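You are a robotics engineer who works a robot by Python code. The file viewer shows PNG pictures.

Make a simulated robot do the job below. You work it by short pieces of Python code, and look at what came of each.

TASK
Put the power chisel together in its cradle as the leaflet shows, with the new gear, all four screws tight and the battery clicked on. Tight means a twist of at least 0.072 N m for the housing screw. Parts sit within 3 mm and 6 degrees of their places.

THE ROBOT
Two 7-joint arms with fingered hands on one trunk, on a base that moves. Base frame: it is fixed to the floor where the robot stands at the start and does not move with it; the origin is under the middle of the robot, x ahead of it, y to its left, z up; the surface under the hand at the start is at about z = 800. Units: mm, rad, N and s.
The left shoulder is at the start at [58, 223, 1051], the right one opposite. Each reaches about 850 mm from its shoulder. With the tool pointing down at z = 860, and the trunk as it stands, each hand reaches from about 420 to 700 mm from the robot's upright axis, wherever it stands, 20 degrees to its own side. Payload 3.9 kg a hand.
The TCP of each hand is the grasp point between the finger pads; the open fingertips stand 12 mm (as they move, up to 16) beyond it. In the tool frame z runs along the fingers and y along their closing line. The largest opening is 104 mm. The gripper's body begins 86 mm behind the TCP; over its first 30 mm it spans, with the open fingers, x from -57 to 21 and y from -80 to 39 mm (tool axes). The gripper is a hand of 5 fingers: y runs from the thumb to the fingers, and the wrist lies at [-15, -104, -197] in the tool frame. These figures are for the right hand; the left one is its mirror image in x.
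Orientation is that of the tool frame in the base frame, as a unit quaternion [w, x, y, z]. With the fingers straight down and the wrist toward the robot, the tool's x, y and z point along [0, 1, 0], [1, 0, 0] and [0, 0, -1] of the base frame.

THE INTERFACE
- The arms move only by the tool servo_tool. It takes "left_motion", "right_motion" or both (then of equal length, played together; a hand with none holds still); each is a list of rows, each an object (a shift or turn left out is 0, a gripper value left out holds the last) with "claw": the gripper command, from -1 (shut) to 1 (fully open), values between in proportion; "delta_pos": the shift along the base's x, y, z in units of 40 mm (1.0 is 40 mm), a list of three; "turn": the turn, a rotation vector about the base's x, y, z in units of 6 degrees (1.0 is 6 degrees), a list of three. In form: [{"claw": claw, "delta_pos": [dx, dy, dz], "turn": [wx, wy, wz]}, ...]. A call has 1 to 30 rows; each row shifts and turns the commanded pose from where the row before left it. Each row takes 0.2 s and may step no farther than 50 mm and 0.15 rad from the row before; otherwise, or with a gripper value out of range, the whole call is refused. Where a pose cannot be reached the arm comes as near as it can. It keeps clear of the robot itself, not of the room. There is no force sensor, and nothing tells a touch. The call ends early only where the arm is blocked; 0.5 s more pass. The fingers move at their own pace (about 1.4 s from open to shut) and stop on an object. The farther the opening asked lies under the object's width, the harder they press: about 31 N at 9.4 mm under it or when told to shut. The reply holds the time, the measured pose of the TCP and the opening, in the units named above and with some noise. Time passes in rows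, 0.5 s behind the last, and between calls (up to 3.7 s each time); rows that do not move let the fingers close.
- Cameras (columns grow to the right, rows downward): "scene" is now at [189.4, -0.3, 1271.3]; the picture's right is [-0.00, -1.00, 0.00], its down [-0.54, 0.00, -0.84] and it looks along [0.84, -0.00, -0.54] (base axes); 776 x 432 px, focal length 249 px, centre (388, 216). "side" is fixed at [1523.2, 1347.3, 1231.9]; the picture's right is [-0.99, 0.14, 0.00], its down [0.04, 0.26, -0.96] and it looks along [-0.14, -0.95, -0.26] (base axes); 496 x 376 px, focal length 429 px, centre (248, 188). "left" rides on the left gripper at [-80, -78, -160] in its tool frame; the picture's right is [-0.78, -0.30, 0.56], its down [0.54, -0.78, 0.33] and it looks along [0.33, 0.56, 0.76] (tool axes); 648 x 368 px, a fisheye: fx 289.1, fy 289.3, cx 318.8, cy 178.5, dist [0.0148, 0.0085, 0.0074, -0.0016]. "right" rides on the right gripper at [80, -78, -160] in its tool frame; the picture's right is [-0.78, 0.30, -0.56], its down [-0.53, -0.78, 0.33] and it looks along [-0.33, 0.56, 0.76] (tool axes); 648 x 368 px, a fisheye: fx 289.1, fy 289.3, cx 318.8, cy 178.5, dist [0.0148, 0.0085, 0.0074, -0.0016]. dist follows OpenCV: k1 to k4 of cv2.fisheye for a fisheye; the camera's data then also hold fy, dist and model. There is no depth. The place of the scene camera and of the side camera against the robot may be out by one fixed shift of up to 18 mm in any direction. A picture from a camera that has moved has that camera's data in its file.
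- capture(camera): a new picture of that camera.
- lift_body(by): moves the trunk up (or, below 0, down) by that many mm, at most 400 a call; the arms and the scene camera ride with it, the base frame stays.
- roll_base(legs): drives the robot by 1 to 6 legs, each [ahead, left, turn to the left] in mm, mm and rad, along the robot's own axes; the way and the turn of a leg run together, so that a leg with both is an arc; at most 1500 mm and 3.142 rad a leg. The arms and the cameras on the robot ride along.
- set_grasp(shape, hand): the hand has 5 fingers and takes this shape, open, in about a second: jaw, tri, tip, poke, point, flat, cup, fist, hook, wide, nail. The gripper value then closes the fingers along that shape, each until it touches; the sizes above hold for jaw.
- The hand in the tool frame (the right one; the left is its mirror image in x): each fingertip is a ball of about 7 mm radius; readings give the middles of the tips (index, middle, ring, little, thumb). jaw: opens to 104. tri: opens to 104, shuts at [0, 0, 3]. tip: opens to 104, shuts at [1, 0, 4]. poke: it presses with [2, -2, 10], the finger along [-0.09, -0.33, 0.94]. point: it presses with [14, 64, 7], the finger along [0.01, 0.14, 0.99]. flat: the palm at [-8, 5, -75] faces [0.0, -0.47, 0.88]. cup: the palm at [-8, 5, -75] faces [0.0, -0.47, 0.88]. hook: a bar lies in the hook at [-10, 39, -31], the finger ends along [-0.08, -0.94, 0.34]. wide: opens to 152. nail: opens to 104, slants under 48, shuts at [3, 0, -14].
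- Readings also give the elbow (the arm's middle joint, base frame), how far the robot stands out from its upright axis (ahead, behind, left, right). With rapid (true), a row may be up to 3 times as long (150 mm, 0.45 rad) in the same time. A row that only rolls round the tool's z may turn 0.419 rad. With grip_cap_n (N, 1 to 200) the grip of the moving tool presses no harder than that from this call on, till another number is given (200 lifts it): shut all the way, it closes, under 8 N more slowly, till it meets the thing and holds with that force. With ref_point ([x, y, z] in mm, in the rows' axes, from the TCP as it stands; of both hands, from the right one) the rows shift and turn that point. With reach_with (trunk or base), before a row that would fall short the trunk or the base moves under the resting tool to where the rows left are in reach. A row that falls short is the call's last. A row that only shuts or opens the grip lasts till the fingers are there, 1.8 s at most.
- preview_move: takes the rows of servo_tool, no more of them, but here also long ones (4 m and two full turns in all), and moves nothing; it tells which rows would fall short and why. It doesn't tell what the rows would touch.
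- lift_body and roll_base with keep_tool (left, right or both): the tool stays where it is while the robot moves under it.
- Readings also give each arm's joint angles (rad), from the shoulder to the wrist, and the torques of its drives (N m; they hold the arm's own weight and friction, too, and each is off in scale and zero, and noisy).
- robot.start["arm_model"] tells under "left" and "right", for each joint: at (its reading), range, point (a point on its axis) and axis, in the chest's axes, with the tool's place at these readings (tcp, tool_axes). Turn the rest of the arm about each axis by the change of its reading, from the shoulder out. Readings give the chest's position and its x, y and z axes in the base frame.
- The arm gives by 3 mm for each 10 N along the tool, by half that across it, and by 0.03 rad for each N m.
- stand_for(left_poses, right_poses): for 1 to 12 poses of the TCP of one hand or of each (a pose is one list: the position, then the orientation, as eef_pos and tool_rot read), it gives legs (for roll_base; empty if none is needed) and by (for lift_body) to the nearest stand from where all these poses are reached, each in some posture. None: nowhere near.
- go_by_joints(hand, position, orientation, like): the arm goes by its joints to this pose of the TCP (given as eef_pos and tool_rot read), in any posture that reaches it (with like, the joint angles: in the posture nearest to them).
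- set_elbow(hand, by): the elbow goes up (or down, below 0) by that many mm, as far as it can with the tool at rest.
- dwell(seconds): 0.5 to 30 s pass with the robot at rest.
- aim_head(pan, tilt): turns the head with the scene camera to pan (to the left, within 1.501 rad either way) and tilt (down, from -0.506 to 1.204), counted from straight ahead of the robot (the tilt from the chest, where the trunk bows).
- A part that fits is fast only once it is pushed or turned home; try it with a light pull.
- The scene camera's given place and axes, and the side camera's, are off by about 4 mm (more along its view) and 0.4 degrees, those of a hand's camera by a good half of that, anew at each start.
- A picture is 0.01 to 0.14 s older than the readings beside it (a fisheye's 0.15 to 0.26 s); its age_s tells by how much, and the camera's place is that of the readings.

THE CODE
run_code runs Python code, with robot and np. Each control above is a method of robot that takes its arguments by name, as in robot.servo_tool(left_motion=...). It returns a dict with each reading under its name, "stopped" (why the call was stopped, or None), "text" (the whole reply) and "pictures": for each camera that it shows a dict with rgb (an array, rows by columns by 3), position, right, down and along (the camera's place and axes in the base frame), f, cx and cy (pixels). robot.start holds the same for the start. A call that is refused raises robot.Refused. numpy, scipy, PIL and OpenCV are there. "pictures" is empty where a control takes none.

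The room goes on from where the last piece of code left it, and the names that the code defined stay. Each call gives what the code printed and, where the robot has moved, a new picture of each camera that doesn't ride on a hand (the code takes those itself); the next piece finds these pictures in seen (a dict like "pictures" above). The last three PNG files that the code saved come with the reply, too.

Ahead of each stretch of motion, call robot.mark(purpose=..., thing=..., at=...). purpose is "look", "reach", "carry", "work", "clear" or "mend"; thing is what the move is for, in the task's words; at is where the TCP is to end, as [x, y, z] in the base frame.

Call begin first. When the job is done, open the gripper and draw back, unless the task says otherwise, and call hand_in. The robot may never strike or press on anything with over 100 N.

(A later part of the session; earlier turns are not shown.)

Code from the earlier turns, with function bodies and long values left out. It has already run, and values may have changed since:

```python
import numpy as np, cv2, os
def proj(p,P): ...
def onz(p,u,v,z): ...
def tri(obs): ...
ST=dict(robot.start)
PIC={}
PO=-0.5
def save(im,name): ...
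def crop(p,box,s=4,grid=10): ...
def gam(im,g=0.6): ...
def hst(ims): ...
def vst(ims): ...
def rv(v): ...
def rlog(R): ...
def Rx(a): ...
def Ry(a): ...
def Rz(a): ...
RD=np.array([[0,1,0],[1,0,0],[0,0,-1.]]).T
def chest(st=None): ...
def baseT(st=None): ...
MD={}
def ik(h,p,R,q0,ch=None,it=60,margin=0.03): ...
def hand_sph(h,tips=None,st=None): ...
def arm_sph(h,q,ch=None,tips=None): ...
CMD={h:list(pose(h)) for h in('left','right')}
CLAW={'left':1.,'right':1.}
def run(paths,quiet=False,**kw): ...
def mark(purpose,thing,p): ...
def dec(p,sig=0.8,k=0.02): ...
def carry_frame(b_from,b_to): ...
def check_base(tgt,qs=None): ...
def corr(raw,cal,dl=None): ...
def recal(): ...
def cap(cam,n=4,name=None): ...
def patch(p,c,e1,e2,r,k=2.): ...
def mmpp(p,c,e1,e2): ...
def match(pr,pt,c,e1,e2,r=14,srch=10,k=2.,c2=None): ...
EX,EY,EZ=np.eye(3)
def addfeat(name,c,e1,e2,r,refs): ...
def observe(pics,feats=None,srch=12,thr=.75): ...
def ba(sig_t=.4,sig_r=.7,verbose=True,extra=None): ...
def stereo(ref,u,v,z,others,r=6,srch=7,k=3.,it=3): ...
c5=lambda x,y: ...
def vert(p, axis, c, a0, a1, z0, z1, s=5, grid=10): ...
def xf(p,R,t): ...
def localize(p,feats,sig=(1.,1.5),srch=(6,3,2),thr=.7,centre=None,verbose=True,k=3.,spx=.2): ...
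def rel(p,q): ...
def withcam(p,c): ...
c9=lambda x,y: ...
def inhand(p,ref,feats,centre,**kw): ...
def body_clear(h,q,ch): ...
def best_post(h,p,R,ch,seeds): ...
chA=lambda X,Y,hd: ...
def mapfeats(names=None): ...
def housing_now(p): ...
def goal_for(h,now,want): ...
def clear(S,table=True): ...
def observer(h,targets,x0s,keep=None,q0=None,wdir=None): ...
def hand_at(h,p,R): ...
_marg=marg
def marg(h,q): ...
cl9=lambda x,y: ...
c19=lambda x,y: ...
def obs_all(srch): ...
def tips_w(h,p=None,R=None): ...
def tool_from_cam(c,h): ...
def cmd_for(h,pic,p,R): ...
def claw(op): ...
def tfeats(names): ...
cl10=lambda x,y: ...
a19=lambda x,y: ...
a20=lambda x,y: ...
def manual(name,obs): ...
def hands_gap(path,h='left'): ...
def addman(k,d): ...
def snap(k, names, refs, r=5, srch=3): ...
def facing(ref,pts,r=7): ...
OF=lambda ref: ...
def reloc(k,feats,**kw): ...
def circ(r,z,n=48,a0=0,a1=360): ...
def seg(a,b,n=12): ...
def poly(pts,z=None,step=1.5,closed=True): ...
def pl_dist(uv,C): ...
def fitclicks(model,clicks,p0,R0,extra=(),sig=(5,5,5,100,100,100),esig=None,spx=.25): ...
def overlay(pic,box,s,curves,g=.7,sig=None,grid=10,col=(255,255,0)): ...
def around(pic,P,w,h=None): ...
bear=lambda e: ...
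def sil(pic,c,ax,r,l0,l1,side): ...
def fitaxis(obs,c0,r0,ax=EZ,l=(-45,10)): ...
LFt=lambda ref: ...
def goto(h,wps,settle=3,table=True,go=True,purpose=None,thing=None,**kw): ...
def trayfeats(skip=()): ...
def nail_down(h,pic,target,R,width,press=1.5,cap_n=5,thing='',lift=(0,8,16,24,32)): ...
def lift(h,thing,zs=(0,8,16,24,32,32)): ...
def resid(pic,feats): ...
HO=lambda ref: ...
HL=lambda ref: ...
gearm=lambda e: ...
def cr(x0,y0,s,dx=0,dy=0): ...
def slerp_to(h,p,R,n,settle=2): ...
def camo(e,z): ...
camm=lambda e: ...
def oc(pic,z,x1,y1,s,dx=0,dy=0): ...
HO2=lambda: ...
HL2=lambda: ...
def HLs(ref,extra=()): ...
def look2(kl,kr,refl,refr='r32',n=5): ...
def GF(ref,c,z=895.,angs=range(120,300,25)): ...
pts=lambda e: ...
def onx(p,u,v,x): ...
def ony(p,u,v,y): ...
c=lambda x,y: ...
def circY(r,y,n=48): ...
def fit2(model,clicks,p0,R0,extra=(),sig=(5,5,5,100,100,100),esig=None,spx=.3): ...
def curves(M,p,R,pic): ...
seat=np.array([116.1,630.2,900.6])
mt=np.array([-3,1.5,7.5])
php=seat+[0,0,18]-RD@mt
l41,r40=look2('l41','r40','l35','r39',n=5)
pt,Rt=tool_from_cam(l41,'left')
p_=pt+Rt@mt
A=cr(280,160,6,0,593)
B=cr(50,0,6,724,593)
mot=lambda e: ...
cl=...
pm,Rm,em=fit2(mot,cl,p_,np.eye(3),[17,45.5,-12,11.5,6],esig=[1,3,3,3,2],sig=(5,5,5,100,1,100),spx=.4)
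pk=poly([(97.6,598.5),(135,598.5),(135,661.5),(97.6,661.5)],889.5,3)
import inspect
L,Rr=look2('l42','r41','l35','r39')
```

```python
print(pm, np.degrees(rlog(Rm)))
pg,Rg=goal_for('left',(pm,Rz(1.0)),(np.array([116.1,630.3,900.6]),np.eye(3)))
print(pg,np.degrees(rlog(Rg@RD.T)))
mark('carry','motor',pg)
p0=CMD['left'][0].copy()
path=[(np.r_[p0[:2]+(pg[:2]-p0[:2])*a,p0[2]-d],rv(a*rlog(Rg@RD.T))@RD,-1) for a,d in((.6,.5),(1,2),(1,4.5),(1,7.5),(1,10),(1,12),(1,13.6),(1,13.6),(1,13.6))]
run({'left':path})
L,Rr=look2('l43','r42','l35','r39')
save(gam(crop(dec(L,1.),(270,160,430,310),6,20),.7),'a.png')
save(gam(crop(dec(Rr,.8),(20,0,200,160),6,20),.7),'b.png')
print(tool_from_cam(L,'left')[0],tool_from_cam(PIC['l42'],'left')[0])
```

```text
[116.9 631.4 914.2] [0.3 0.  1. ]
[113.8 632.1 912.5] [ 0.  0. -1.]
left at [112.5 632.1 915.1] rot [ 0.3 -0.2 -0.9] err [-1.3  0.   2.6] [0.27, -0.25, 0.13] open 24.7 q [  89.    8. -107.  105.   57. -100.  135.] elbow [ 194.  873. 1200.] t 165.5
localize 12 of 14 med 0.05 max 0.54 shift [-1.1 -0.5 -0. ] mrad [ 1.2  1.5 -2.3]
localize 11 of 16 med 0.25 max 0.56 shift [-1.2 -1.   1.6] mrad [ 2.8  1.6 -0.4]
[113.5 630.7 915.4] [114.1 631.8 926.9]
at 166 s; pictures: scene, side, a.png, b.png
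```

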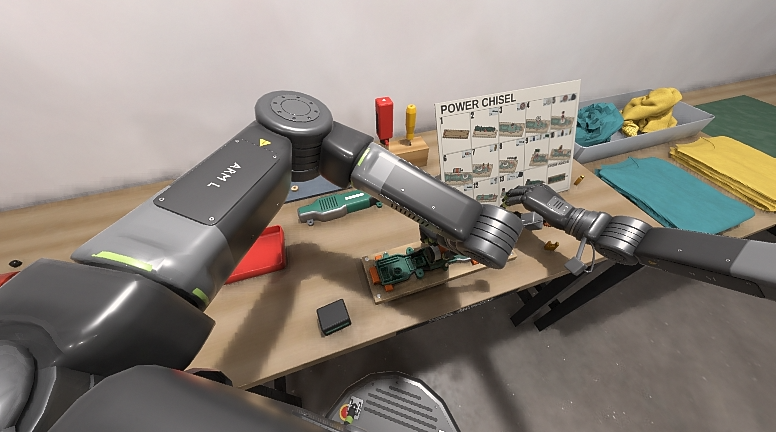

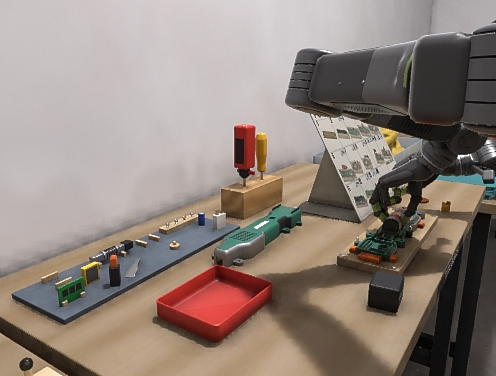

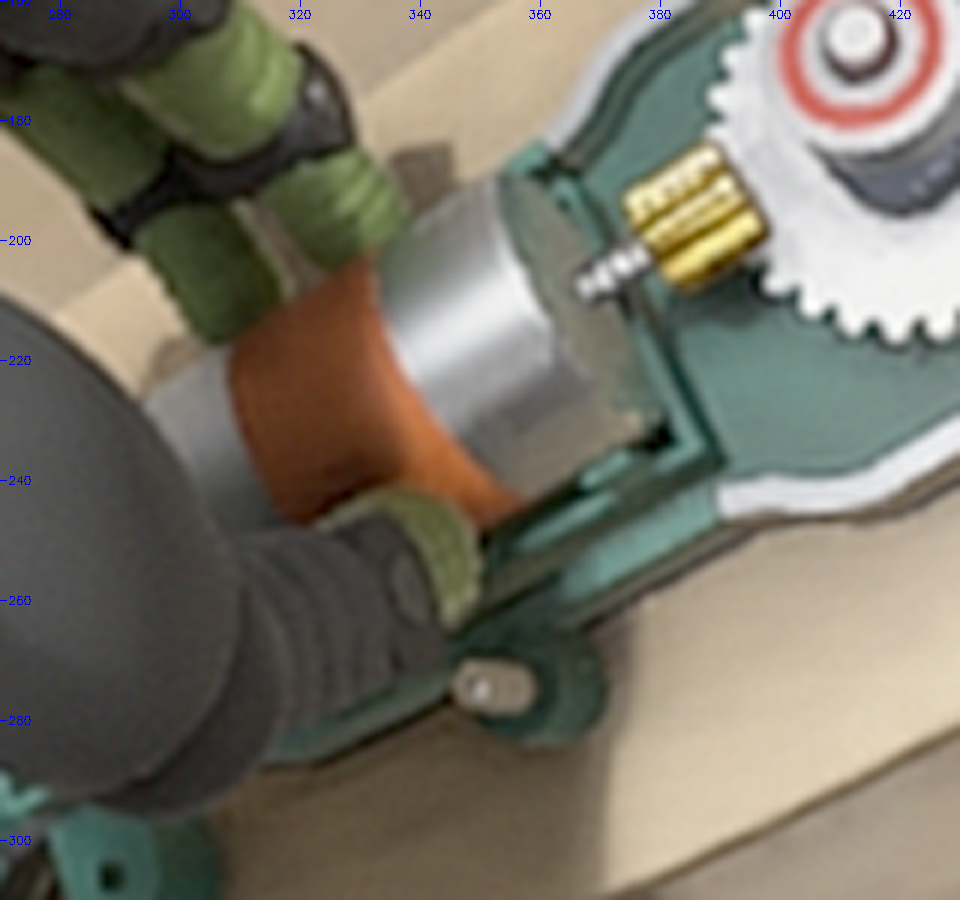

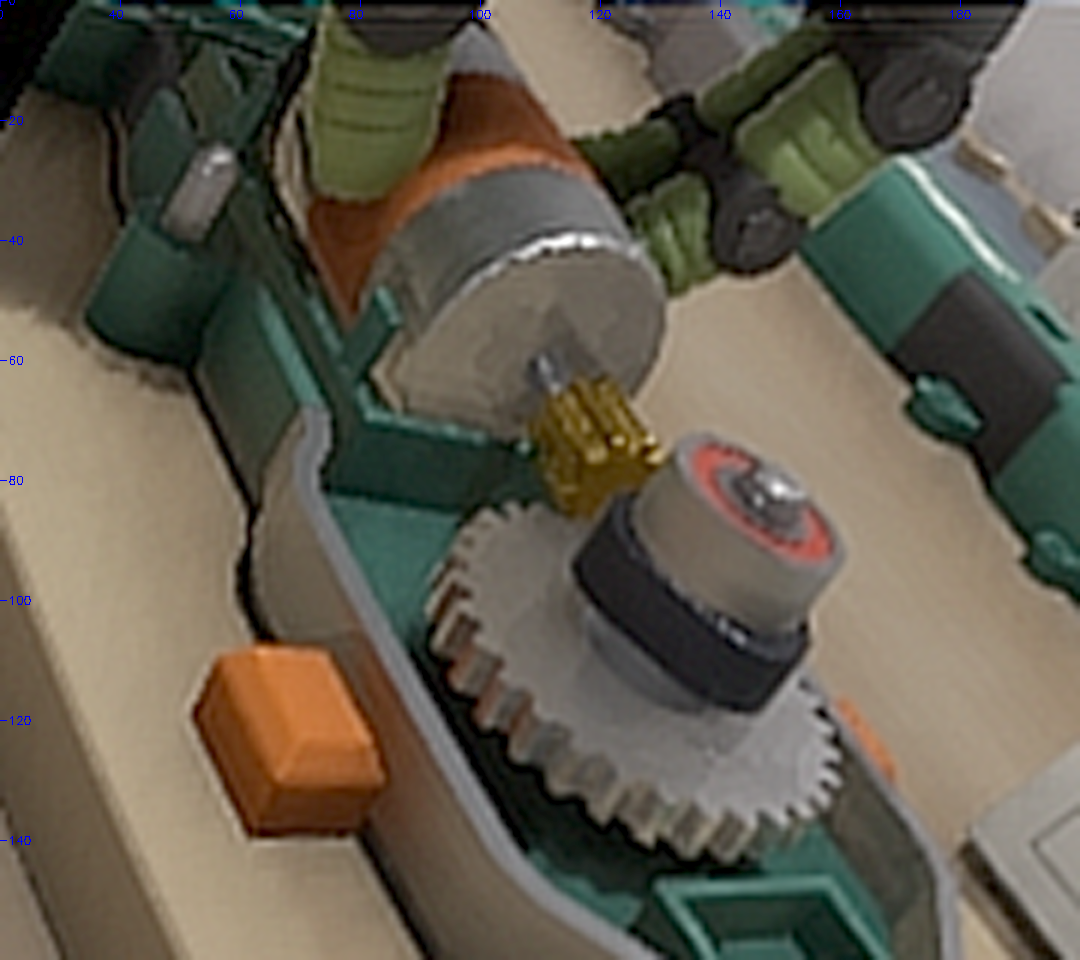

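```python
print(em)
pe=pm+np.array([-.7,-1.1,-11.5]); 
save(overlay(L,(270,160,430,310),6,curves(mot(em),pe,np.eye(3),L),grid=20),'a.png')
save(overlay(Rr,(50,0,170,110),8,curves(mot(em),pe,np.eye(3),Rr),grid=20),'b.png')
save(gam(crop(dec(PIC['r19'],.8),(120,130,240,240),8,20),.7),'c.png')
```

```text
[ 17.   45.7 -12.8   8.4   5.2]
at 166 s; pictures: a.png, b.png, c.png
```

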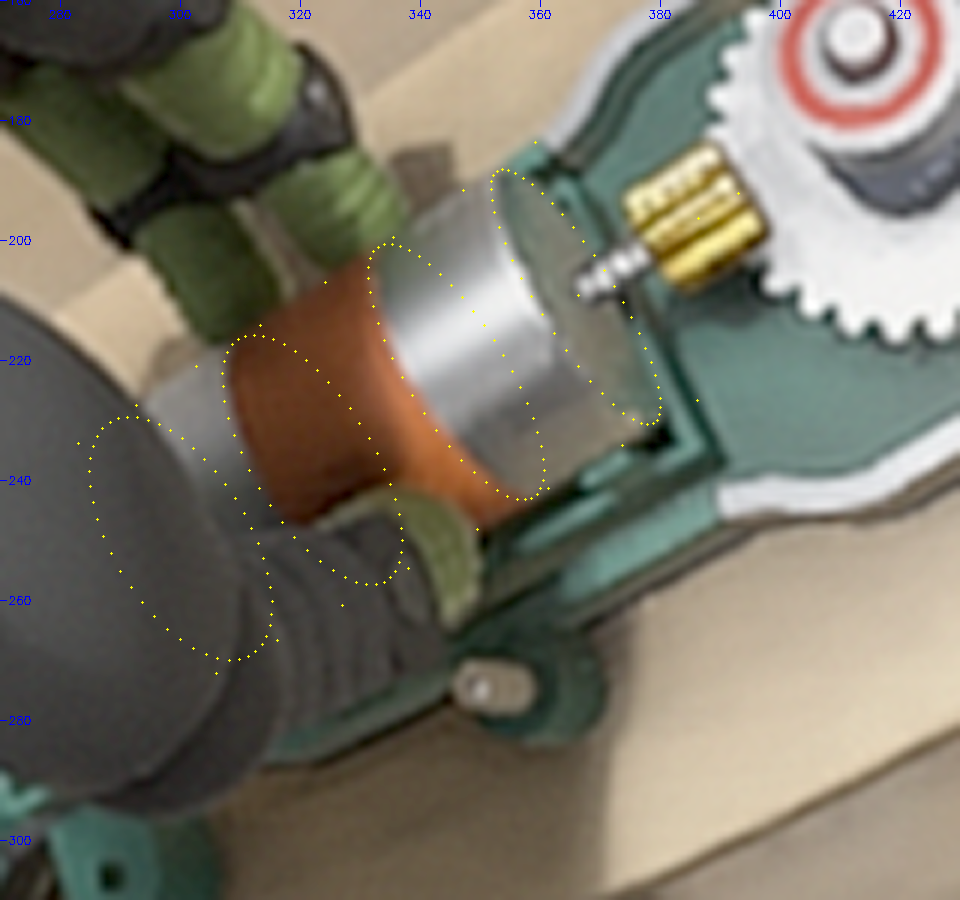

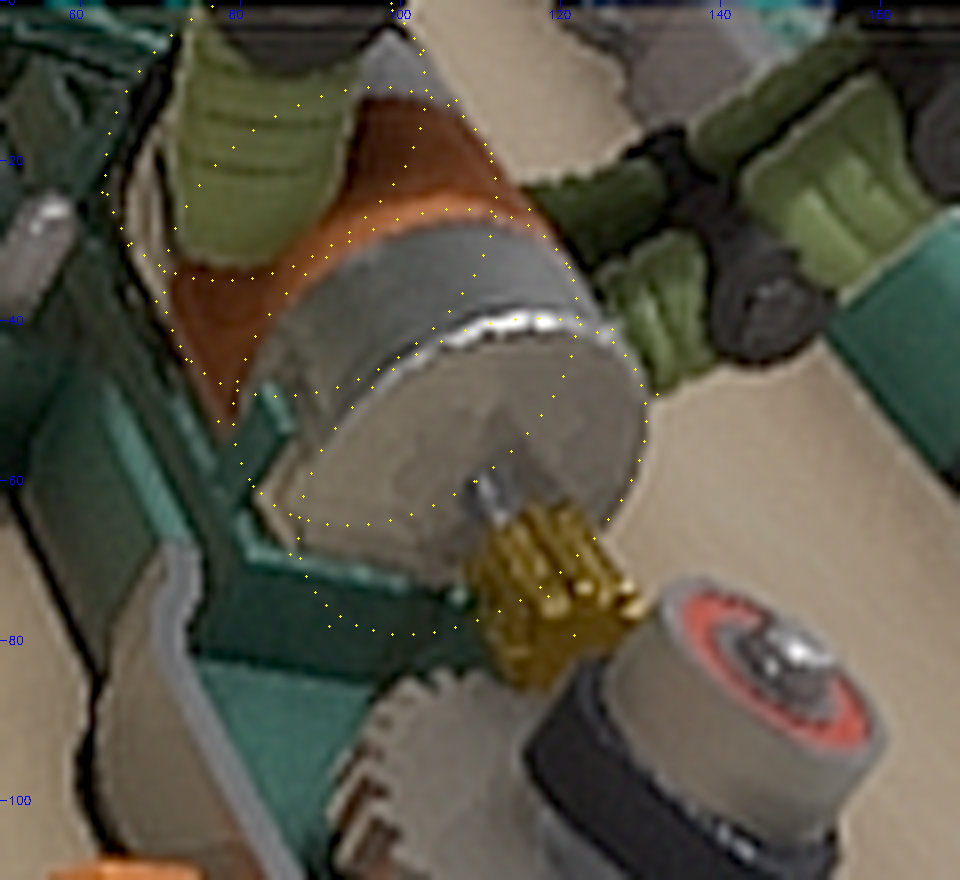

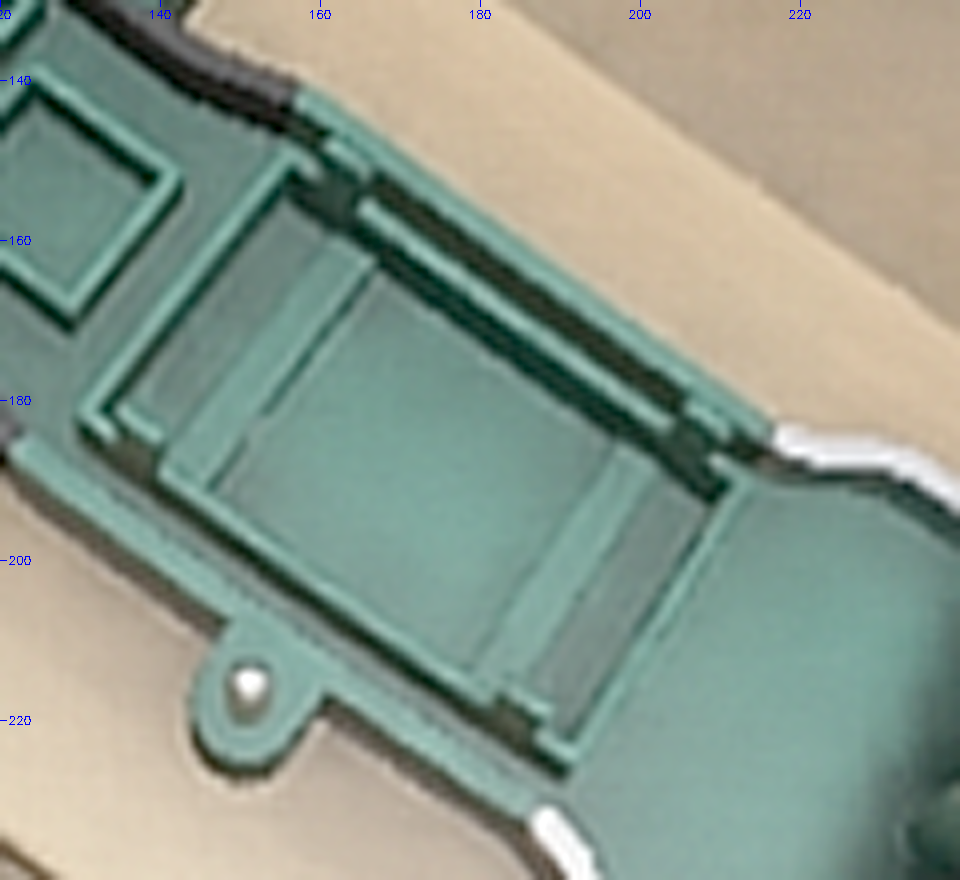

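```python
p,R=CMD['left']; mark('work','motor',p-[0,0,3])
run({'left':[(p-[0,0,d],R,-1) for d in(1.5,3,3,3)]})
L2,R2=look2('l44','r43','l43','r42')
print(tool_from_cam(L2,'left')[0],tool_from_cam(L,'left')[0])
save(overlay(R2,(50,0,170,110),8,curves(mot(em),pe,np.eye(3),R2),grid=20),'b.png')
for P,e1,e2 in(([116,600.8,912.],EX,EZ),([116,600.8,905.],EX,EZ),([116,617,918.],EX,EY)):
    m=match(Rr,R2,np.array(P),e1,e2,8,4,3); print(P,None if m is None else (m[0]-P,m[1]))
```

```text
left at [112.4 631.9 914.7] rot [ 0.  -0.5 -0.9] err [-1.4 -0.2  5.2] [0.02, -0.51, 0.13] open 24.9 q [  89.    7. -107.  105.   57. -100.  135.] elbow [ 194.  871. 1196.] t 166.4
localize 13 of 14 med 0.05 max 0.13 shift [-1.  -0.9 -0.2] mrad [ 1.4  1.6 -2.4]
localize 16 of 16 med 0.06 max 0.53 shift [-0.7  0.   2. ] mrad [ 0.9  4.5 -1.6]
[113.4 630.5 915.1] [113.5 630.7 915.4]
[116, 600.8, 912.0] (array([-0.2,  0. , -0.1]), np.float32(0.9934039))
[116, 600.8, 905.0] (array([-0. ,  0. , -0.1]), np.float32(0.98637754))
[116, 617, 918.0] None
at 166 s; pictures: scene, side, b.png
```

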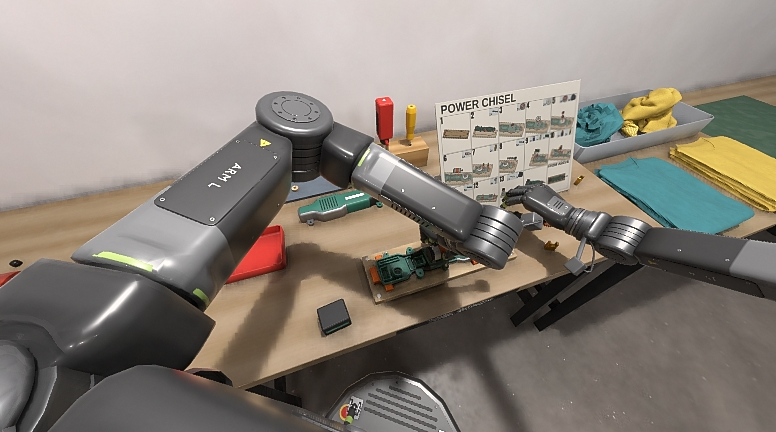

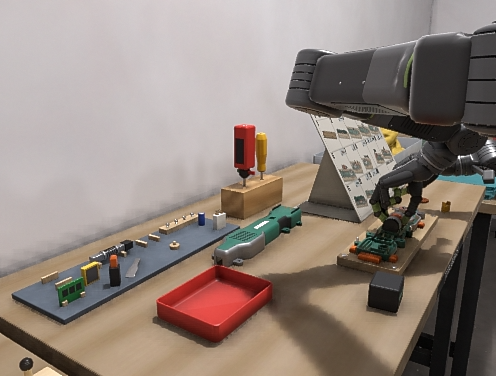

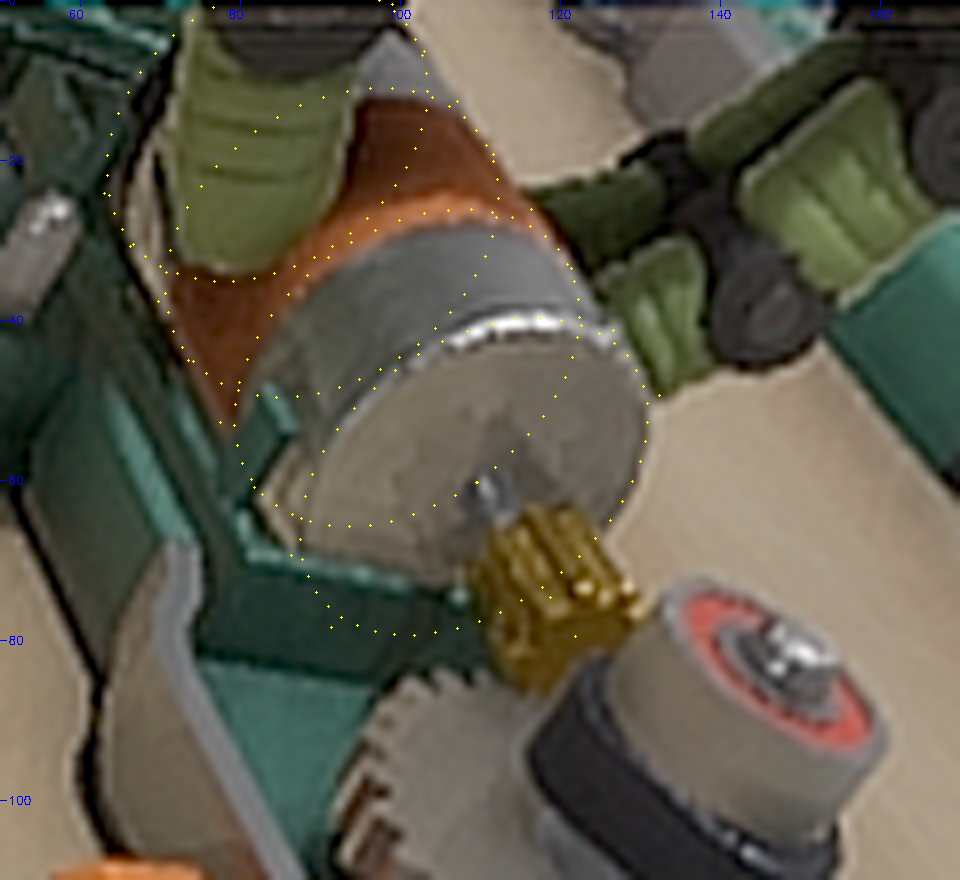

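```python
def best(P,n=6,maxang=68):
    out=[]
    for k,p in PIC.items():
        v=np.array(P,float)-p['position']; d=np.linalg.norm(v); u=proj(p,np.array(P,float)); H,W=p['rgb'].shape[:2]
        if v@p['along']/d>np.cos(np.radians(maxang)) and 8<u[0]<W-8 and 8<u[1]<H-8: out.append((round(d/p['f'],2),k))
    return sorted(out)[:n]
bA=best([56,350,872],14); bB=best([233,102,872],14); print(bA,bB)
def sheet(keys,P,mm=40,s=240,cols=4):
    ims=[]
    for d,k in keys:
        p=PIC[k]; u,v=proj(p,np.array(P,float)); w=mm/d
        M=np.array([[s/2/w,0,s/2-u*s/2/w],[0,s/2/w,s/2-v*s/2/w]])
        im=gam(cv2.warpAffine(p['rgb'],M,(s,s),flags=cv2.INTER_CUBIC),.7); cv2.putText(im,k,(3,14),0,.5,(0,0,255),1); ims.append(im)
    while len(ims)%cols: ims.append(np.zeros_like(ims[0]))
    return np.vstack([np.hstack(ims[i:i+cols]) for i in range(0,len(ims),cols)])
save(sheet(bA[:12],[56,350,872]),'a.png'); save(sheet(bB[:12],[233,102,872],50),'b.png')
```

```text
[(np.float64(0.96), 'l25'), (np.float64(0.99), 'l24'), (np.float64(0.99), 'l36'), (np.float64(1.0), 'l17'), (np.float64(1.01), 'l16'), (np.float64(1.01), 'l23'), (np.float64(1.02), 'l15'), (np.float64(1.02), 'l35'), (np.float64(1.03), 'l14'), (np.float64(1.04), 'l22'), (np.float64(1.21), 'l29'), (np.float64(1.23), 'l31'), (np.float64(1.24), 'l30'), (np.float64(1.3), 'l37')] [(np.float64(0.94), 'r2'), (np.float64(1.19), 'r3'), (np.float64(1.54), 'r1'), (np.float64(1.96), 'r0'), (np.float64(2.06), 's4'), (np.float64(2.07), 'l29'), (np.float64(2.08), 'r19'), (np.float64(2.11), 'l31'), (np.float64(2.12), 'l1'), (np.float64(2.12), 'l30'), (np.float64(2.15), 'l0'), (np.float64(2.2), 'r17'), (np.float64(2.2), 'r18'), (np.float64(2.22), 'r16')]
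at 166 s; pictures: a.png, b.png
```

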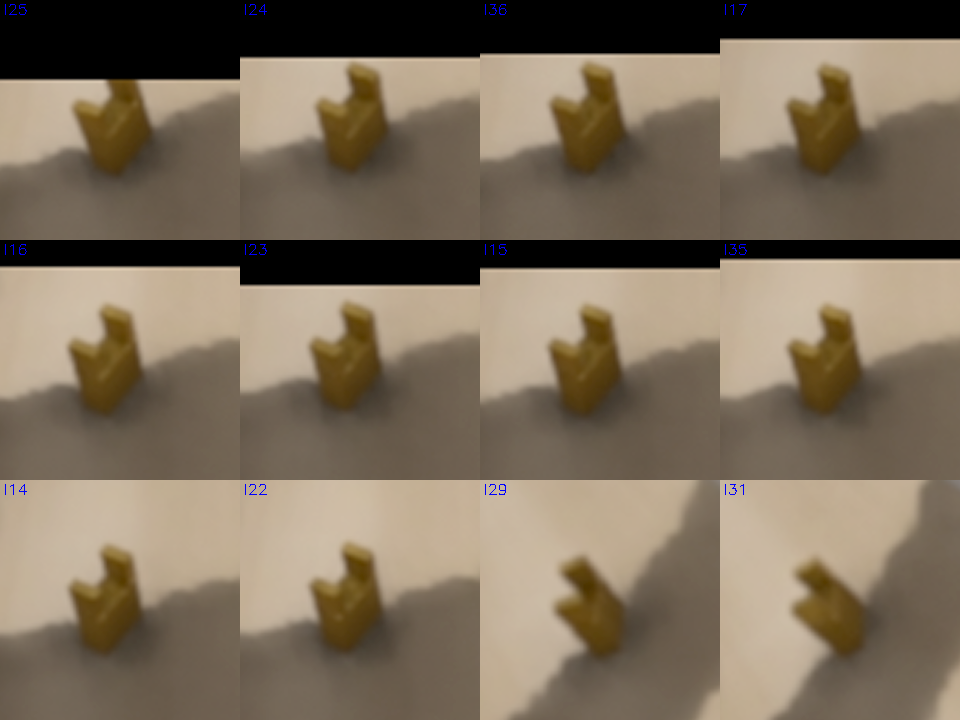

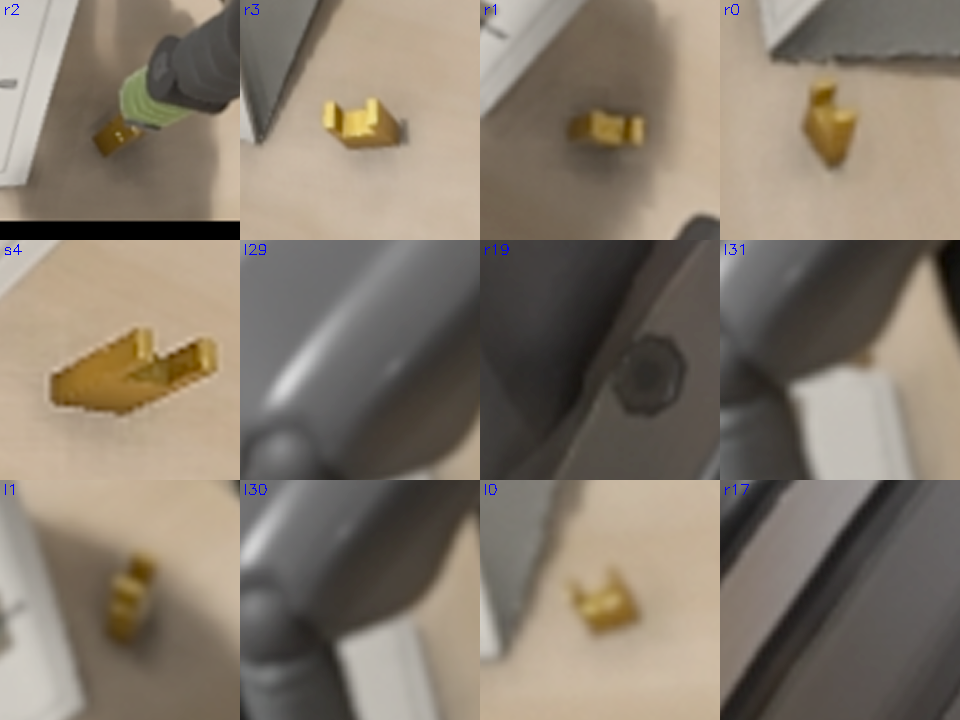

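```python
from scipy.spatial import ConvexHull
def boxP(x0,x1,y0,y1,z0,z1): return np.array([[x,y,z] for x in(x0,x1) for y in(y0,y1) for z in(z0,z1)],float)
def ubox(e):
    W,T,H,g,hb=e   # width, thickness, height, gap, height of the channel's floor
    return [boxP(-W/2,W/2,-T/2,T/2,0,hb),boxP(-W/2,-g/2,-T/2,T/2,0,H),boxP(g/2,W/2,-T/2,T/2,0,H)]
def render(pic,parts,p,R,box,ss=6,blur=.7):
    x0,y0,x1,y1=box; m=np.zeros(((y1-y0)*ss,(x1-x0)*ss),np.uint8)
    for B_ in parts:
        uv=(proj(pic,p+B_@R.T)-[x0,y0])*ss-.5
        hull=cv2.convexHull(np.round(uv*16).astype(np.int32)); cv2.fillConvexPoly(m,hull,255,cv2.LINE_AA,4)
    m=cv2.GaussianBlur(m.astype(np.float32)/255,(0,0),blur*ss)
    return cv2.resize(m,(x1-x0,y1-y0),interpolation=cv2.INTER_AREA)
def edges_of(parts,n=14):
    out=[]
    for B_ in parts:
        if len(B_)==8:
            for i in range(8):
                for b in(1,2,4):
                    if not i&b: out.append(np.linspace(B_[i],B_[i|b],n))
        else: out.append(B_)
    return np.vstack(out)
def gold(im):
    f=im.astype(np.float32)+4; return (f[...,0]-f[...,2])/(f[...,0]+f[...,2])
print(PO)
ims=[]
for k in('l14','l29','r19','r9','s4','r3','r1','r0','l0'):
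    P=[56,350,872] if k in('l14','l29','r19','r9') else [233,102,872]
    p=PIC[k]; b=around(p,P,24); 
    try:
        g=gold(p['rgb'][b[1]:b[3],b[0]:b[2]]); ims.append(cv2.resize((np.clip(g,0,1)*255).astype(np.uint8),(200,200),interpolation=cv2.INTER_NEAREST))
    except Exception as e: print(k,e)
save(np.hstack(ims[:5]),'a.png'); save(np.hstack(ims[5:]),'b.png')
print(best([56,350,872],60))
```

```text
-0.5
r9 OpenCV(4.12.0) /io/opencv/modules/imgproc/src/resize.cpp:4208: error: (-215:Assertion failed) !ssize.empty() in function 'resize'

[(np.float64(0.96), 'l25'), (np.float64(0.99), 'l24'), (np.float64(0.99), 'l36'), (np.float64(1.0), 'l17'), (np.float64(1.01), 'l16'), (np.float64(1.01), 'l23'), (np.float64(1.02), 'l15'), (np.float64(1.02), 'l35'), (np.float64(1.03), 'l14'), (np.float64(1.04), 'l22'), (np.float64(1.21), 'l29'), (np.float64(1.23), 'l31'), (np.float64(1.24), 'l30'), (np.float64(1.3), 'l37'), (np.float64(1.45), 's4'), (np.float64(1.47), 'r1'), (np.float64(1.54), 'l1'), (np.float64(1.61), 'l4'), (np.float64(1.61), 'l5'), (np.float64(1.66), 'r14'), (np.float64(1.71), 's3'), (np.float64(1.78), 's2'), (np.float64(1.8), 's1'), (np.float64(1.93), 'r15'), (np.float64(2.08), 'l6'), (np.float64(2.16), 's5'), (np.float64(2.39), 'l0'), (np.float64(2.45), 'l7'), (np.float64(2.45), 'l8'), (np.float64(2.86), 'd1'), (np.float64(2.86), 'd2'), (np.float64(2.86), 'd3'), (np.float64(2.86), 'd4'), (np.float64(2.86), 'd5'), (np.float64(2.86), 'd6'), (np.float64(2.86), 'd7'), (np.float64(2.86), 'd8'), (np.float64(2.86), 'd9'), (np.float64(2.98), 's9'), (np.float64(2.99), 's6'), (np.float64(2.99), 's7'), (np.float64(2.99), 's8'), (np.float64(3.42), 's0')]
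at 166 s; pictures: a.png, b.png
```

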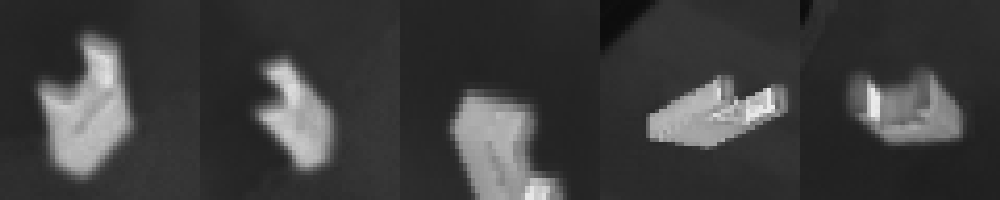

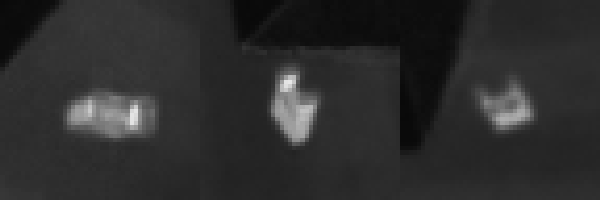

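```python
def gmask(pic,box):
    g=gold(pic['rgb'][box[1]:box[3],box[0]:box[2]]); bg=np.median(g); return np.clip((g-bg-.02)/(.55-bg),0,1)
def fitmask(pics,model,p0,yaw0,e0,maskf=gmask,half=30,esig=3.,spx=.6,zsig=.01,tilt=False,R0=None,wf=None,blur=.7):
    p0=np.array(p0,float); e0=np.array(e0,float); boxes=[]; ms=[]; ws=[]
    for p in pics:
        b=around(p,p0+[0,0,12],int(half/(np.linalg.norm(p0-p['position'])/p['f']))+2); H,W=p['rgb'].shape[:2]; b=(b[0],b[1],min(b[2],W),min(b[3],H)); boxes.append(b); ms.append(maskf(p,b)); ws.append(wf(p,b) if wf else 1)
    ne=len(e0); R0=Rz(yaw0) if R0 is None else R0
    def un(x): return p0+x[:3],rv(np.radians(x[3:6]))@R0,e0+x[6:6+ne],x[6+ne:].reshape(-1,2)
    sg=np.r_[10,10,zsig,(3 if tilt else .01),(3 if tilt else .01),30,np.ones(ne)*esig,np.ones(2*len(pics))*spx]
    def f(x,bl):
        p,R,e,o=un(x); out=[]
        for pic,b,m,oo,w in zip(pics,boxes,ms,o,ws):
            q=dict(pic); q['cx']=pic['cx']+oo[0]; q['cy']=pic['cy']+oo[1]
            mm=cv2.GaussianBlur(m,(0,0),bl) if bl else m
            out.append((w*(render(q,model(e),p,R,b,6,np.hypot(blur,bl))-mm)).ravel()/.2)
        return np.r_[np.concatenate(out),x/sg]
    x=np.zeros(len(sg)); st=np.r_[.3,.3,.3,1,1,1,np.ones(ne)*.4,np.ones(2*len(pics))*.25]
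    for bl in(2.5,1,0):
        for it in range(6):
            r0=f(x,bl); J=np.stack([(f(x+np.eye(len(x))[i]*st[i],bl)-f(x-np.eye(len(x))[i]*st[i],bl))/2/st[i] for i in range(len(x))],1)
            dx=-np.linalg.solve(J.T@J,J.T@r0); x+=dx
            if np.abs(dx/st).max()<.15: break
    p,R,e,o=un(x); sd=np.sqrt(np.diag(np.linalg.inv(J.T@J)))
    print('fit',p.round(2).tolist(),'rot',np.degrees(rlog(R)).round(1).tolist(),'e',e.round(1).tolist(),'sd',sd[:6].round(2).tolist(),'off',o.round(1).tolist(),'rms',round(float(np.sqrt(np.mean(f(x,0)**2))),2))
    return p,R,e
def showfit(pics,parts,p,R,half=30,size=330):
    ims=[]
    for pic in pics:
        w=int(half/(np.linalg.norm(p-pic['position'])/pic['f']))+2; b=around(pic,p+[0,0,12],w); s=size/(2*w)
        im=overlay(pic,b,s,[p+edges_of(parts,8)@R.T],grid=0); o=np.zeros((size+8,size+8,3),np.uint8); o[:im.shape[0],:im.shape[1]]=im[:size+8,:size+8]; ims.append(o)
    return np.hstack(ims)
pa=[PIC[k] for k in('l14','l29','s4','r1')]
pA,RA,eA=fitmask(pa,ubox,[56,350,860],-35,[23,10,27,13,16])
save(showfit(pa,ubox(eA),pA,RA),'a.png')
pb=[PIC[k] for k in('r3','r1','r0','s4')]
for y in(0,60,120):
    res=fitmask(pb,ubox,[233,102,860],y,eA,esig=.3)
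```

```text
fit [60.79, 351.08, 860.0] rot [0.0, 0.0, -33.9] e [1.2, 22.7, 26.2, 3.7, 16.3] sd [0.35, 0.42, 0.01, 0.01, 0.01, 0.28] off [[2.3, 2.9], [2.3, 1.2], [-2.0, 1.9], [2.4, 0.7]] rms 0.67
fit [230.05, 98.8, 860.0] rot [0.0, 0.0, 16.5] e [2.0, 22.2, 24.3, 6.8, 16.3] sd [0.43, 0.44, 0.01, 0.01, 0.01, 0.29] off [[-0.0, -0.3], [0.8, 0.4], [-0.7, 0.2], [-0.2, 1.2]] rms 0.49
fit [228.23, 96.75, 860.0] rot [0.0, -0.0, 74.3] e [6.1, 16.5, 24.2, 11.7, 15.3] sd [0.43, 0.43, 0.01, 0.01, 0.01, 0.46] off [[-0.4, -2.3], [0.0, -1.9], [0.3, -0.5], [-1.7, -1.1]] rms 1.03
fit [230.11, 98.5, 860.0] rot [-0.0, 0.0, -163.5] e [2.0, 22.2, 24.2, 6.8, 16.3] sd [0.43, 0.45, 0.01, 0.01, 0.01, 0.29] off [[-0.3, -0.3], [0.6, 0.3], [-0.8, 0.1], [-0.4, 1.1]] rms 0.49
at 166 s; pictures: a.png
```

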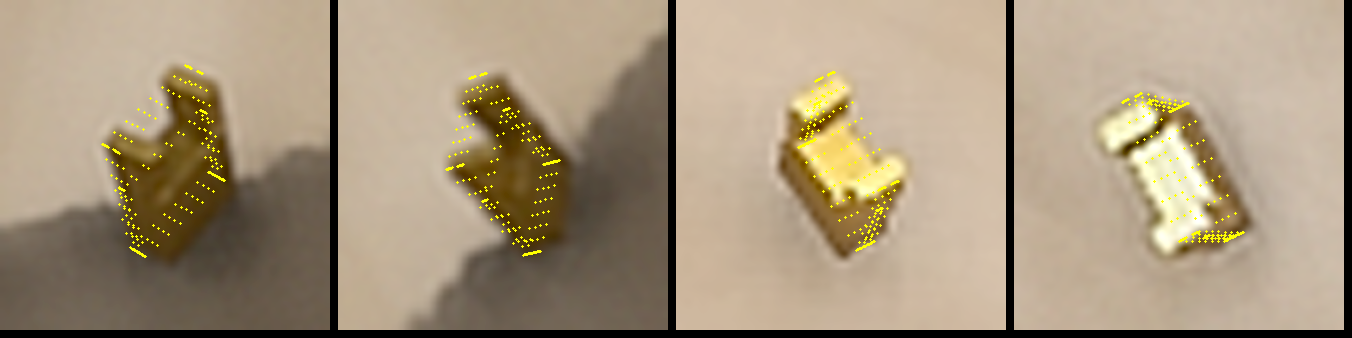

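```python
def gmask(pic,box):
    im=pic['rgb'][box[1]:box[3],box[0]:box[2]].astype(np.float32); g=gold(im); bg=np.median(g); m=np.clip((g-bg-.02)/(.55-bg),0,1)
    G=im[...,1]; hi=np.clip((G-np.percentile(G,80)-10)/35,0,1); return np.maximum(m,hi)
pA,RA,eA=fitmask(pa,ubox,[58,350,860],52,[22.5,9.5,27,13,16],esig=1.)
save(showfit(pa,ubox(eA),pA,RA),'a.png')
pB,RB,eB=fitmask(pb,ubox,[230,100,860],-73,eA,esig=.3)
save(showfit(pb,ubox(eB),pB,RB),'b.png')
```

```text
fit [59.83, 350.44, 860.0] rot [0.0, -0.0, 60.3] e [19.9, 7.1, 25.9, 14.5, 15.9] sd [0.35, 0.42, 0.01, 0.01, 0.01, 0.33] off [[0.5, 1.8], [1.1, 1.3], [-1.0, 0.6], [1.7, 0.3]] rms 0.55
fit [230.31, 98.3, 860.0] rot [0.0, 0.0, -71.9] e [20.4, 8.6, 25.7, 13.8, 16.1] sd [0.43, 0.43, 0.01, 0.01, 0.01, 0.32] off [[-0.5, -0.8], [0.1, 0.2], [-0.7, -0.1], [-0.2, 0.8]] rms 0.37
at 166 s; pictures: a.png, b.png
```

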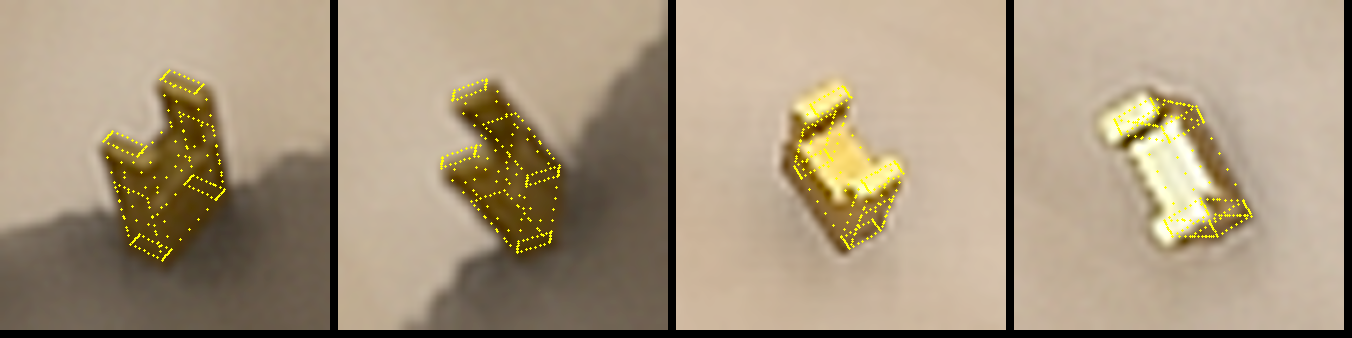

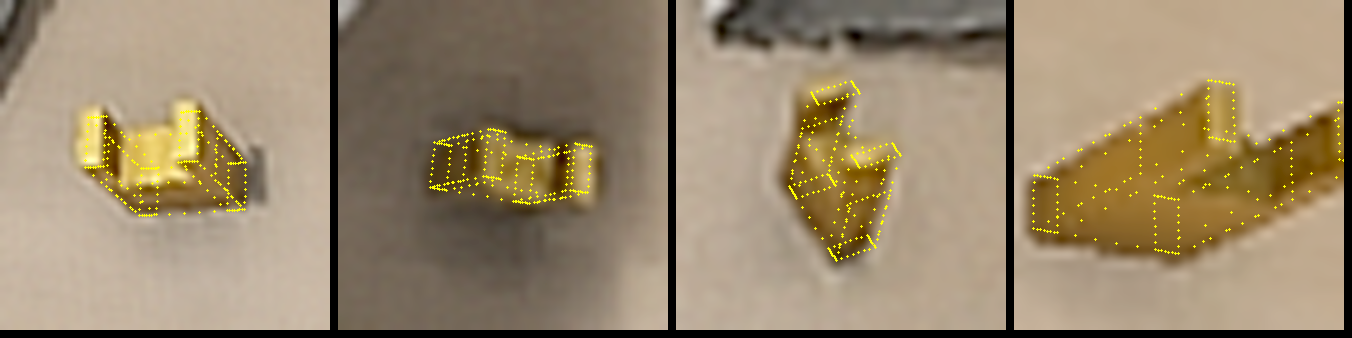

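```python
print(baseT(),chest()[0],np.degrees(ST['right_joint angles']).round(0),np.degrees(MD['right']['rng']).round(0).tolist())
qR=np.array(ST['right_joint angles']); qL=np.array(ST['left_joint angles'])
seedsR=[qR,qL*[-1,-1,-1,1,-1,1,-1],qL*[1,-1,-1,1,-1,1,-1]]
print(np.degrees(robot.start['left_joint angles']).round(0),np.degrees(robot.start['right_joint angles']).round(0))
poses={'A60':([59.5,350,885],Rz(60)@RD),'A-120':([59.5,350,885],Rz(-120)@RD),'B108':([230,98,885],Rz(108)@RD),'B-72':([230,98,885],Rz(-72)@RD),'B-72l':([230,98,885],Rz(-72)@Rx(25)@RD),'P1':([116,524,906],RD),'P2':([116,480,906],RD)}
import time; t0=time.time()
for st in[(-227.6,871.1,-35.2),(-230,650,-35),(-200,600,-20),(-230,520,0),(-260,450,0)]:
    ch=chA(*st); out={}
    for k,(p,R) in poses.items():
        s=best_post('right',p,R,ch,seedsR[:1]); out[k]=(round(s[0]),None if s[1] is None else np.degrees(s[1]).round(0).astype(int).tolist())
    print(st); [print('  ',k,v) for k,v in out.items()]
print(time.time()-t0)
for k in('B108','B-72','B-72l'):
    p,R=poses[k]; H=hand_sph('right'); print(k,clear(np.c_[p+H[:,:3]@R.T,H[:,3]]))
```

```text
[-227.5  871.1  -35.2] [-246.9  880.7 1211.8] [  91.   43. -129.   83. -123.  -29. -159.] [[-66.0, 170.0], [-23.0, 147.0], [-147.0, 147.0], [2.0, 144.0], [-164.0, 164.0], [-115.0, 115.0], [-172.0, 172.0]]
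[ 117.   45.  -54.  109.   83. -115.   58.] [ 112.   36.  -56.   90. -111.  107. -135.]
(-227.6, 871.1, -35.2)
   A60 (-99, None)
   A-120 (-99, None)
   B108 (-99, None)
   B-72 (-99, None)
   B-72l (-99, None)
   P1 (-40, [105, 33, -128, 107, -127, 32, -116])
   P2 (-30, [110, 33, -138, 102, -121, 22, -122])
(-230, 650, -35)
   A60 (-99, None)
   A-120 (-93, [105, -1, -132, 94, -82, 85, -9])
   B108 (-99, None)
   B-72 (-73, [82, 11, -100, 41, -125, 65, -99])
   B-72l (-99, None)
   P1 (-74, [89, 10, -109, 115, -139, 66, -94])
   P2 (-68, [91, 16, -111, 115, -138, 60, -97])
(-200, 600, -20)
   A60 (-99, None)
   A-120 (-90, [108, 9, -134, 112, -79, 82, 11])
   B108 (-99, None)
   B-72 (-90, [76, 43, -91, 83, -137, 82, -81])
   B-72l (-99, None)
   P1 (-91, [85, 15, -109, 127, -144, 83, -78])
   P2 (-89, [82, 25, -106, 130, -146, 81, -86])
(-230, 520, 0)
   A60 (-33, [109, 64, -144, 137, -137, 25, -146])
   A-120 (-99, None)
   B108 (-99, None)
   B-72 (-99, None)
   B-72l (-84, [48, 73, -70, 114, -155, 76, -46])
   P1 (-99, None)
   P2 (-99, None)
(-260, 450, 0)
   A60 (-36, [105, 45, -138, 132, -147, 28, -121])
   A-120 (-99, None)
   B108 (-99, None)
   B-72 (-99, None)
   B-72l (-90, [70, 62, -94, 112, -152, 82, -37])
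   P1 (-95, [90, 3, -109, 110, -133, 87, -64])
   P2 (-97, [87, 11, -107, 117, -137, 89, -67])
0.8872051239013672
B108 {'leaf': (-6.0, 10), 'wall': (322.0, 24), 'block': (391.0, 14), 'tools': (432.0, 14), 'bin': (134.0, 18), 'cradle': (311.0, 10), 'lid': (479.0, 14), 'bat': (720.0, 10), 'red': (805.0, 14), 'table': (13.0, 4)}
B-72 {'leaf': (6.0, 25), 'wall': (345.0, 25), 'block': (341.0, 25), 'tools': (359.0, 25), 'bin': (131.0, 2), 'cradle': (268.0, 24), 'lid': (430.0, 25), 'bat': (637.0, 24), 'red': (734.0, 24), 'table': (13.0, 4)}
B-72l {'leaf': (23.0, 17), 'wall': (403.0, 0), 'block': (408.0, 25), 'tools': (423.0, 25), 'bin': (140.0, 2), 'cradle': (276.0, 24), 'lid': (471.0, 25), 'bat': (648.0, 24), 'red': (760.0, 24), 'table': (5.0, 8)}
at 166 s; pictures: none, as the robot has not moved
```

```python
def marg(h,q): return _marg(h,q)
seedsR=[qR,np.radians([100,20,-100,100,-90,90,-60]),np.radians([112,36,-56,90,-111,107,-135]),np.radians([90,20,-100,100,60,-80,100])]
poses['B108l']=([230,98,885],Rz(108)@Rx(-20)@RD)
poses['B108m']=([230,98,885],Rz(108)@Rx(20)@RD)
for st in[(-227.6,871.1,-35.2),(-230,650,-35),(-200,600,-20),(-230,520,0),(-260,450,0),(-330,560,-20)]:
    ch=chA(*st); out={}
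    for k,(p,R) in poses.items():
        s=best_post('right',p,R,ch,seedsR); out[k]=(round(s[0]),None if s[1] is None else np.degrees(s[1]).round(0).astype(int).tolist())
    print(st); [print('  ',k,v) for k,v in out.items() if v[1]]
for k in('B108l','B108m'):
    p,R=poses[k]; H=hand_sph('right'); print(k,clear(np.c_[p+H[:,:3]@R.T,H[:,3]]))
```

```text
(-227.6, 871.1, -35.2)
   A60 (31, [81, 41, -97, 56, 130, -71, -91])
   A-120 (25, [95, 25, -122, 78, -105, 89, -39])
   P1 (37, [84, 41, -101, 107, -126, 48, -134])
   P2 (42, [63, 43, -72, 102, 55, -58, 24])
(-230, 650, -35)
   A60 (44, [60, 40, -72, 100, 92, -64, -45])
   A-120 (22, [100, 3, -125, 94, -88, 92, -8])
   B-72 (16, [83, 11, -103, 41, 57, -64, 81])
   B-72l (39, [79, 28, -98, 64, 45, -47, 104])
   P1 (29, [57, 12, -80, 115, 29, -85, 58])
   P2 (29, [58, 19, -78, 115, 32, -81, 54])
(-200, 600, -20)
   A60 (21, [72, 63, -94, 123, 86, -42, -25])
   A-120 (22, [100, 15, -125, 112, -85, 93, 13])
   B-72 (39, [87, 42, -107, 83, 51, -76, 105])
   B-72l (48, [54, 54, -67, 96, 27, -67, 110])
   P1 (17, [78, 17, -102, 127, -147, 88, -85])
   P2 (14, [70, 27, -95, 130, -150, 87, -96])
(-230, 520, 0)
   A60 (7, [81, 72, -111, 137, -125, 36, -164])
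   A-120 (23, [98, 22, -123, 116, -79, 92, 29])
   B108 (27, [85, 54, -108, 52, 136, -86, -119])
   B-72 (30, [93, 60, -117, 102, -128, 84, -56])
   B-72l (30, [46, 73, -67, 114, 25, -76, 133])
   P1 (19, [82, 16, -105, 125, -142, 95, -67])
   P2 (13, [70, 27, -95, 131, -150, 100, -80])
   B108l (38, [60, 67, -69, 68, 124, -77, -125])
(-260, 450, 0)
   A60 (12, [61, 56, -85, 132, -129, 51, -159])
   A-120 (24, [98, 9, -122, 102, -71, 91, 26])
   B108 (29, [84, 48, -105, 54, 135, -82, -111])
   B-72 (28, [93, 48, -117, 97, 58, -87, 130])
   B-72l (31, [64, 62, -86, 112, 27, -84, 141])
   P1 (26, [88, 3, -108, 110, 46, -88, 114])
   P2 (27, [88, 11, -109, 117, -136, 88, -66])
   B108l (43, [62, 61, -70, 72, 121, -72, -116])
(-330, 560, -20)
   A60 (45, [64, 39, -76, 99, 85, -56, -28])
   A-120 (21, [98, -1, -125, 78, -78, 94, -7])
   B-72 (14, [83, 13, -103, 39, 58, -70, 90])
   B-72l (42, [79, 31, -99, 67, 41, -57, 118])
   P1 (28, [73, 5, -91, 97, 37, -79, 76])
   P2 (35, [74, 12, -91, 101, 37, -76, 73])
B108l {'leaf': (4.0, 14), 'wall': (381.0, 12), 'block': (406.0, 13), 'tools': (448.0, 14), 'bin': (143.0, 18), 'cradle': (314.0, 10), 'lid': (488.0, 14), 'bat': (722.0, 10), 'red': (812.0, 14), 'table': (12.0, 0)}
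B108m {'leaf': (-6.0, 11), 'wall': (258.0, 24), 'block': (374.0, 15), 'tools': (416.0, 15), 'bin': (116.0, 22), 'cradle': (309.0, 10), 'lid': (472.0, 14), 'bat': (719.0, 10), 'red': (800.0, 14), 'table': (8.0, 8)}
at 166 s; pictures: none, as the robot has not moved
```

```python
src=inspect.getsource(observer).replace('def observer(h,targets,x0s,keep=None,q0=None,wdir=None):','def observer(h,targets,x0s,keep=None,q0=None,wdir=None,ch=None):').replace('ch=chest();','ch=ch or chest();')
exec(src)
st2=(-232,650,-35.2); b0=baseT(); c0,C0=chest(); Rc,tc=carry_frame(b0,st2); ch2=(Rc@c0+tc,Rc@C0)
LEAN=Rx(20)@RD
tipsT=np.array([[1,18,4],[-8,-4,-62],[-25,-4,-65],[-37,-5,-71],[1,-18,2]],float)
keep=[]; qq=np.radians([84,41,-101,107,-126,48,-134])
for p,R in(([116,524,906],LEAN),([116,524,940],LEAN),([116,480,906],LEAN)):
    qq,e1,e2=ik('right',np.array(p,float),R,qq,ch2); print(np.degrees(qq).round(0),e1,marg('right',qq)); keep.append(arm_sph('right',qq,ch2,tipsT))
keep=np.vstack(keep)
tg=np.array([[103,524,889],[129,524,889],[103,480,889],[129,480,889],[116,524,925],[116,480,925.]])
x0s=[np.r_[1.2,7.,9.6,rlog(Rz(a)@Ry(-b))] for a,b in((-25,40),(-60,40),(-45,20),(-90,40))]
wd=np.array([.45,-.7,-.55]); wd/=np.linalg.norm(wd)
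pO,RO=observer('left',tg,x0s,keep,wdir=wd,ch=ch2)
```

```text
[  73.   22.  -95.  113. -136.   52. -106.] 8.6135172943929e-05 27.51405618914769
[  77.   22.  -93.  115. -132.   55. -106.] 0.005460931462029881 28.903836782406565
[  75.   28.  -96.  112. -131.   48. -112.] 0.04273083449333848 32.022930325166705
194 [220.  616.1 929.4] [ 19.6 -24.2 -28. ] [133.3 144.9 150.1 160.5 109.1 129.1] 41 22.0 25 [ 104.   33. -140.  137.   24. -101.  116.] [  53.8  556.2 1008.6]
246 [162.7 577.1 930.8] [  2.8  15.5 -22.1] [215.7 217.3 218.6 220.1 180.2 183.6] 0 22.0 25 [  97.   49. -111.  129.   61.  -77.   98.] [ 102.8  516.3 1104.5]
298 [222.1 668.6 933.1] [-11.1 -38.  -28.7] [205.7 214.6 241.  248.7 191.7 229.2] 67 36.0 99 [  87.   72. -145.  142.  -41.  -85.  121.] [  43.8  681.2 1007.7]
323 [112.6 608.1 933.3] [-61.1  26.8 -27.2] [284.6 283.3 318.3 317.2 260.8 297.2] 0 22.0 47 [-11.  82. -30. 129. -21.   4. 155.] [ 129.7  733.2 1080.1]
at 166 s; pictures: none, as the robot has not moved
```

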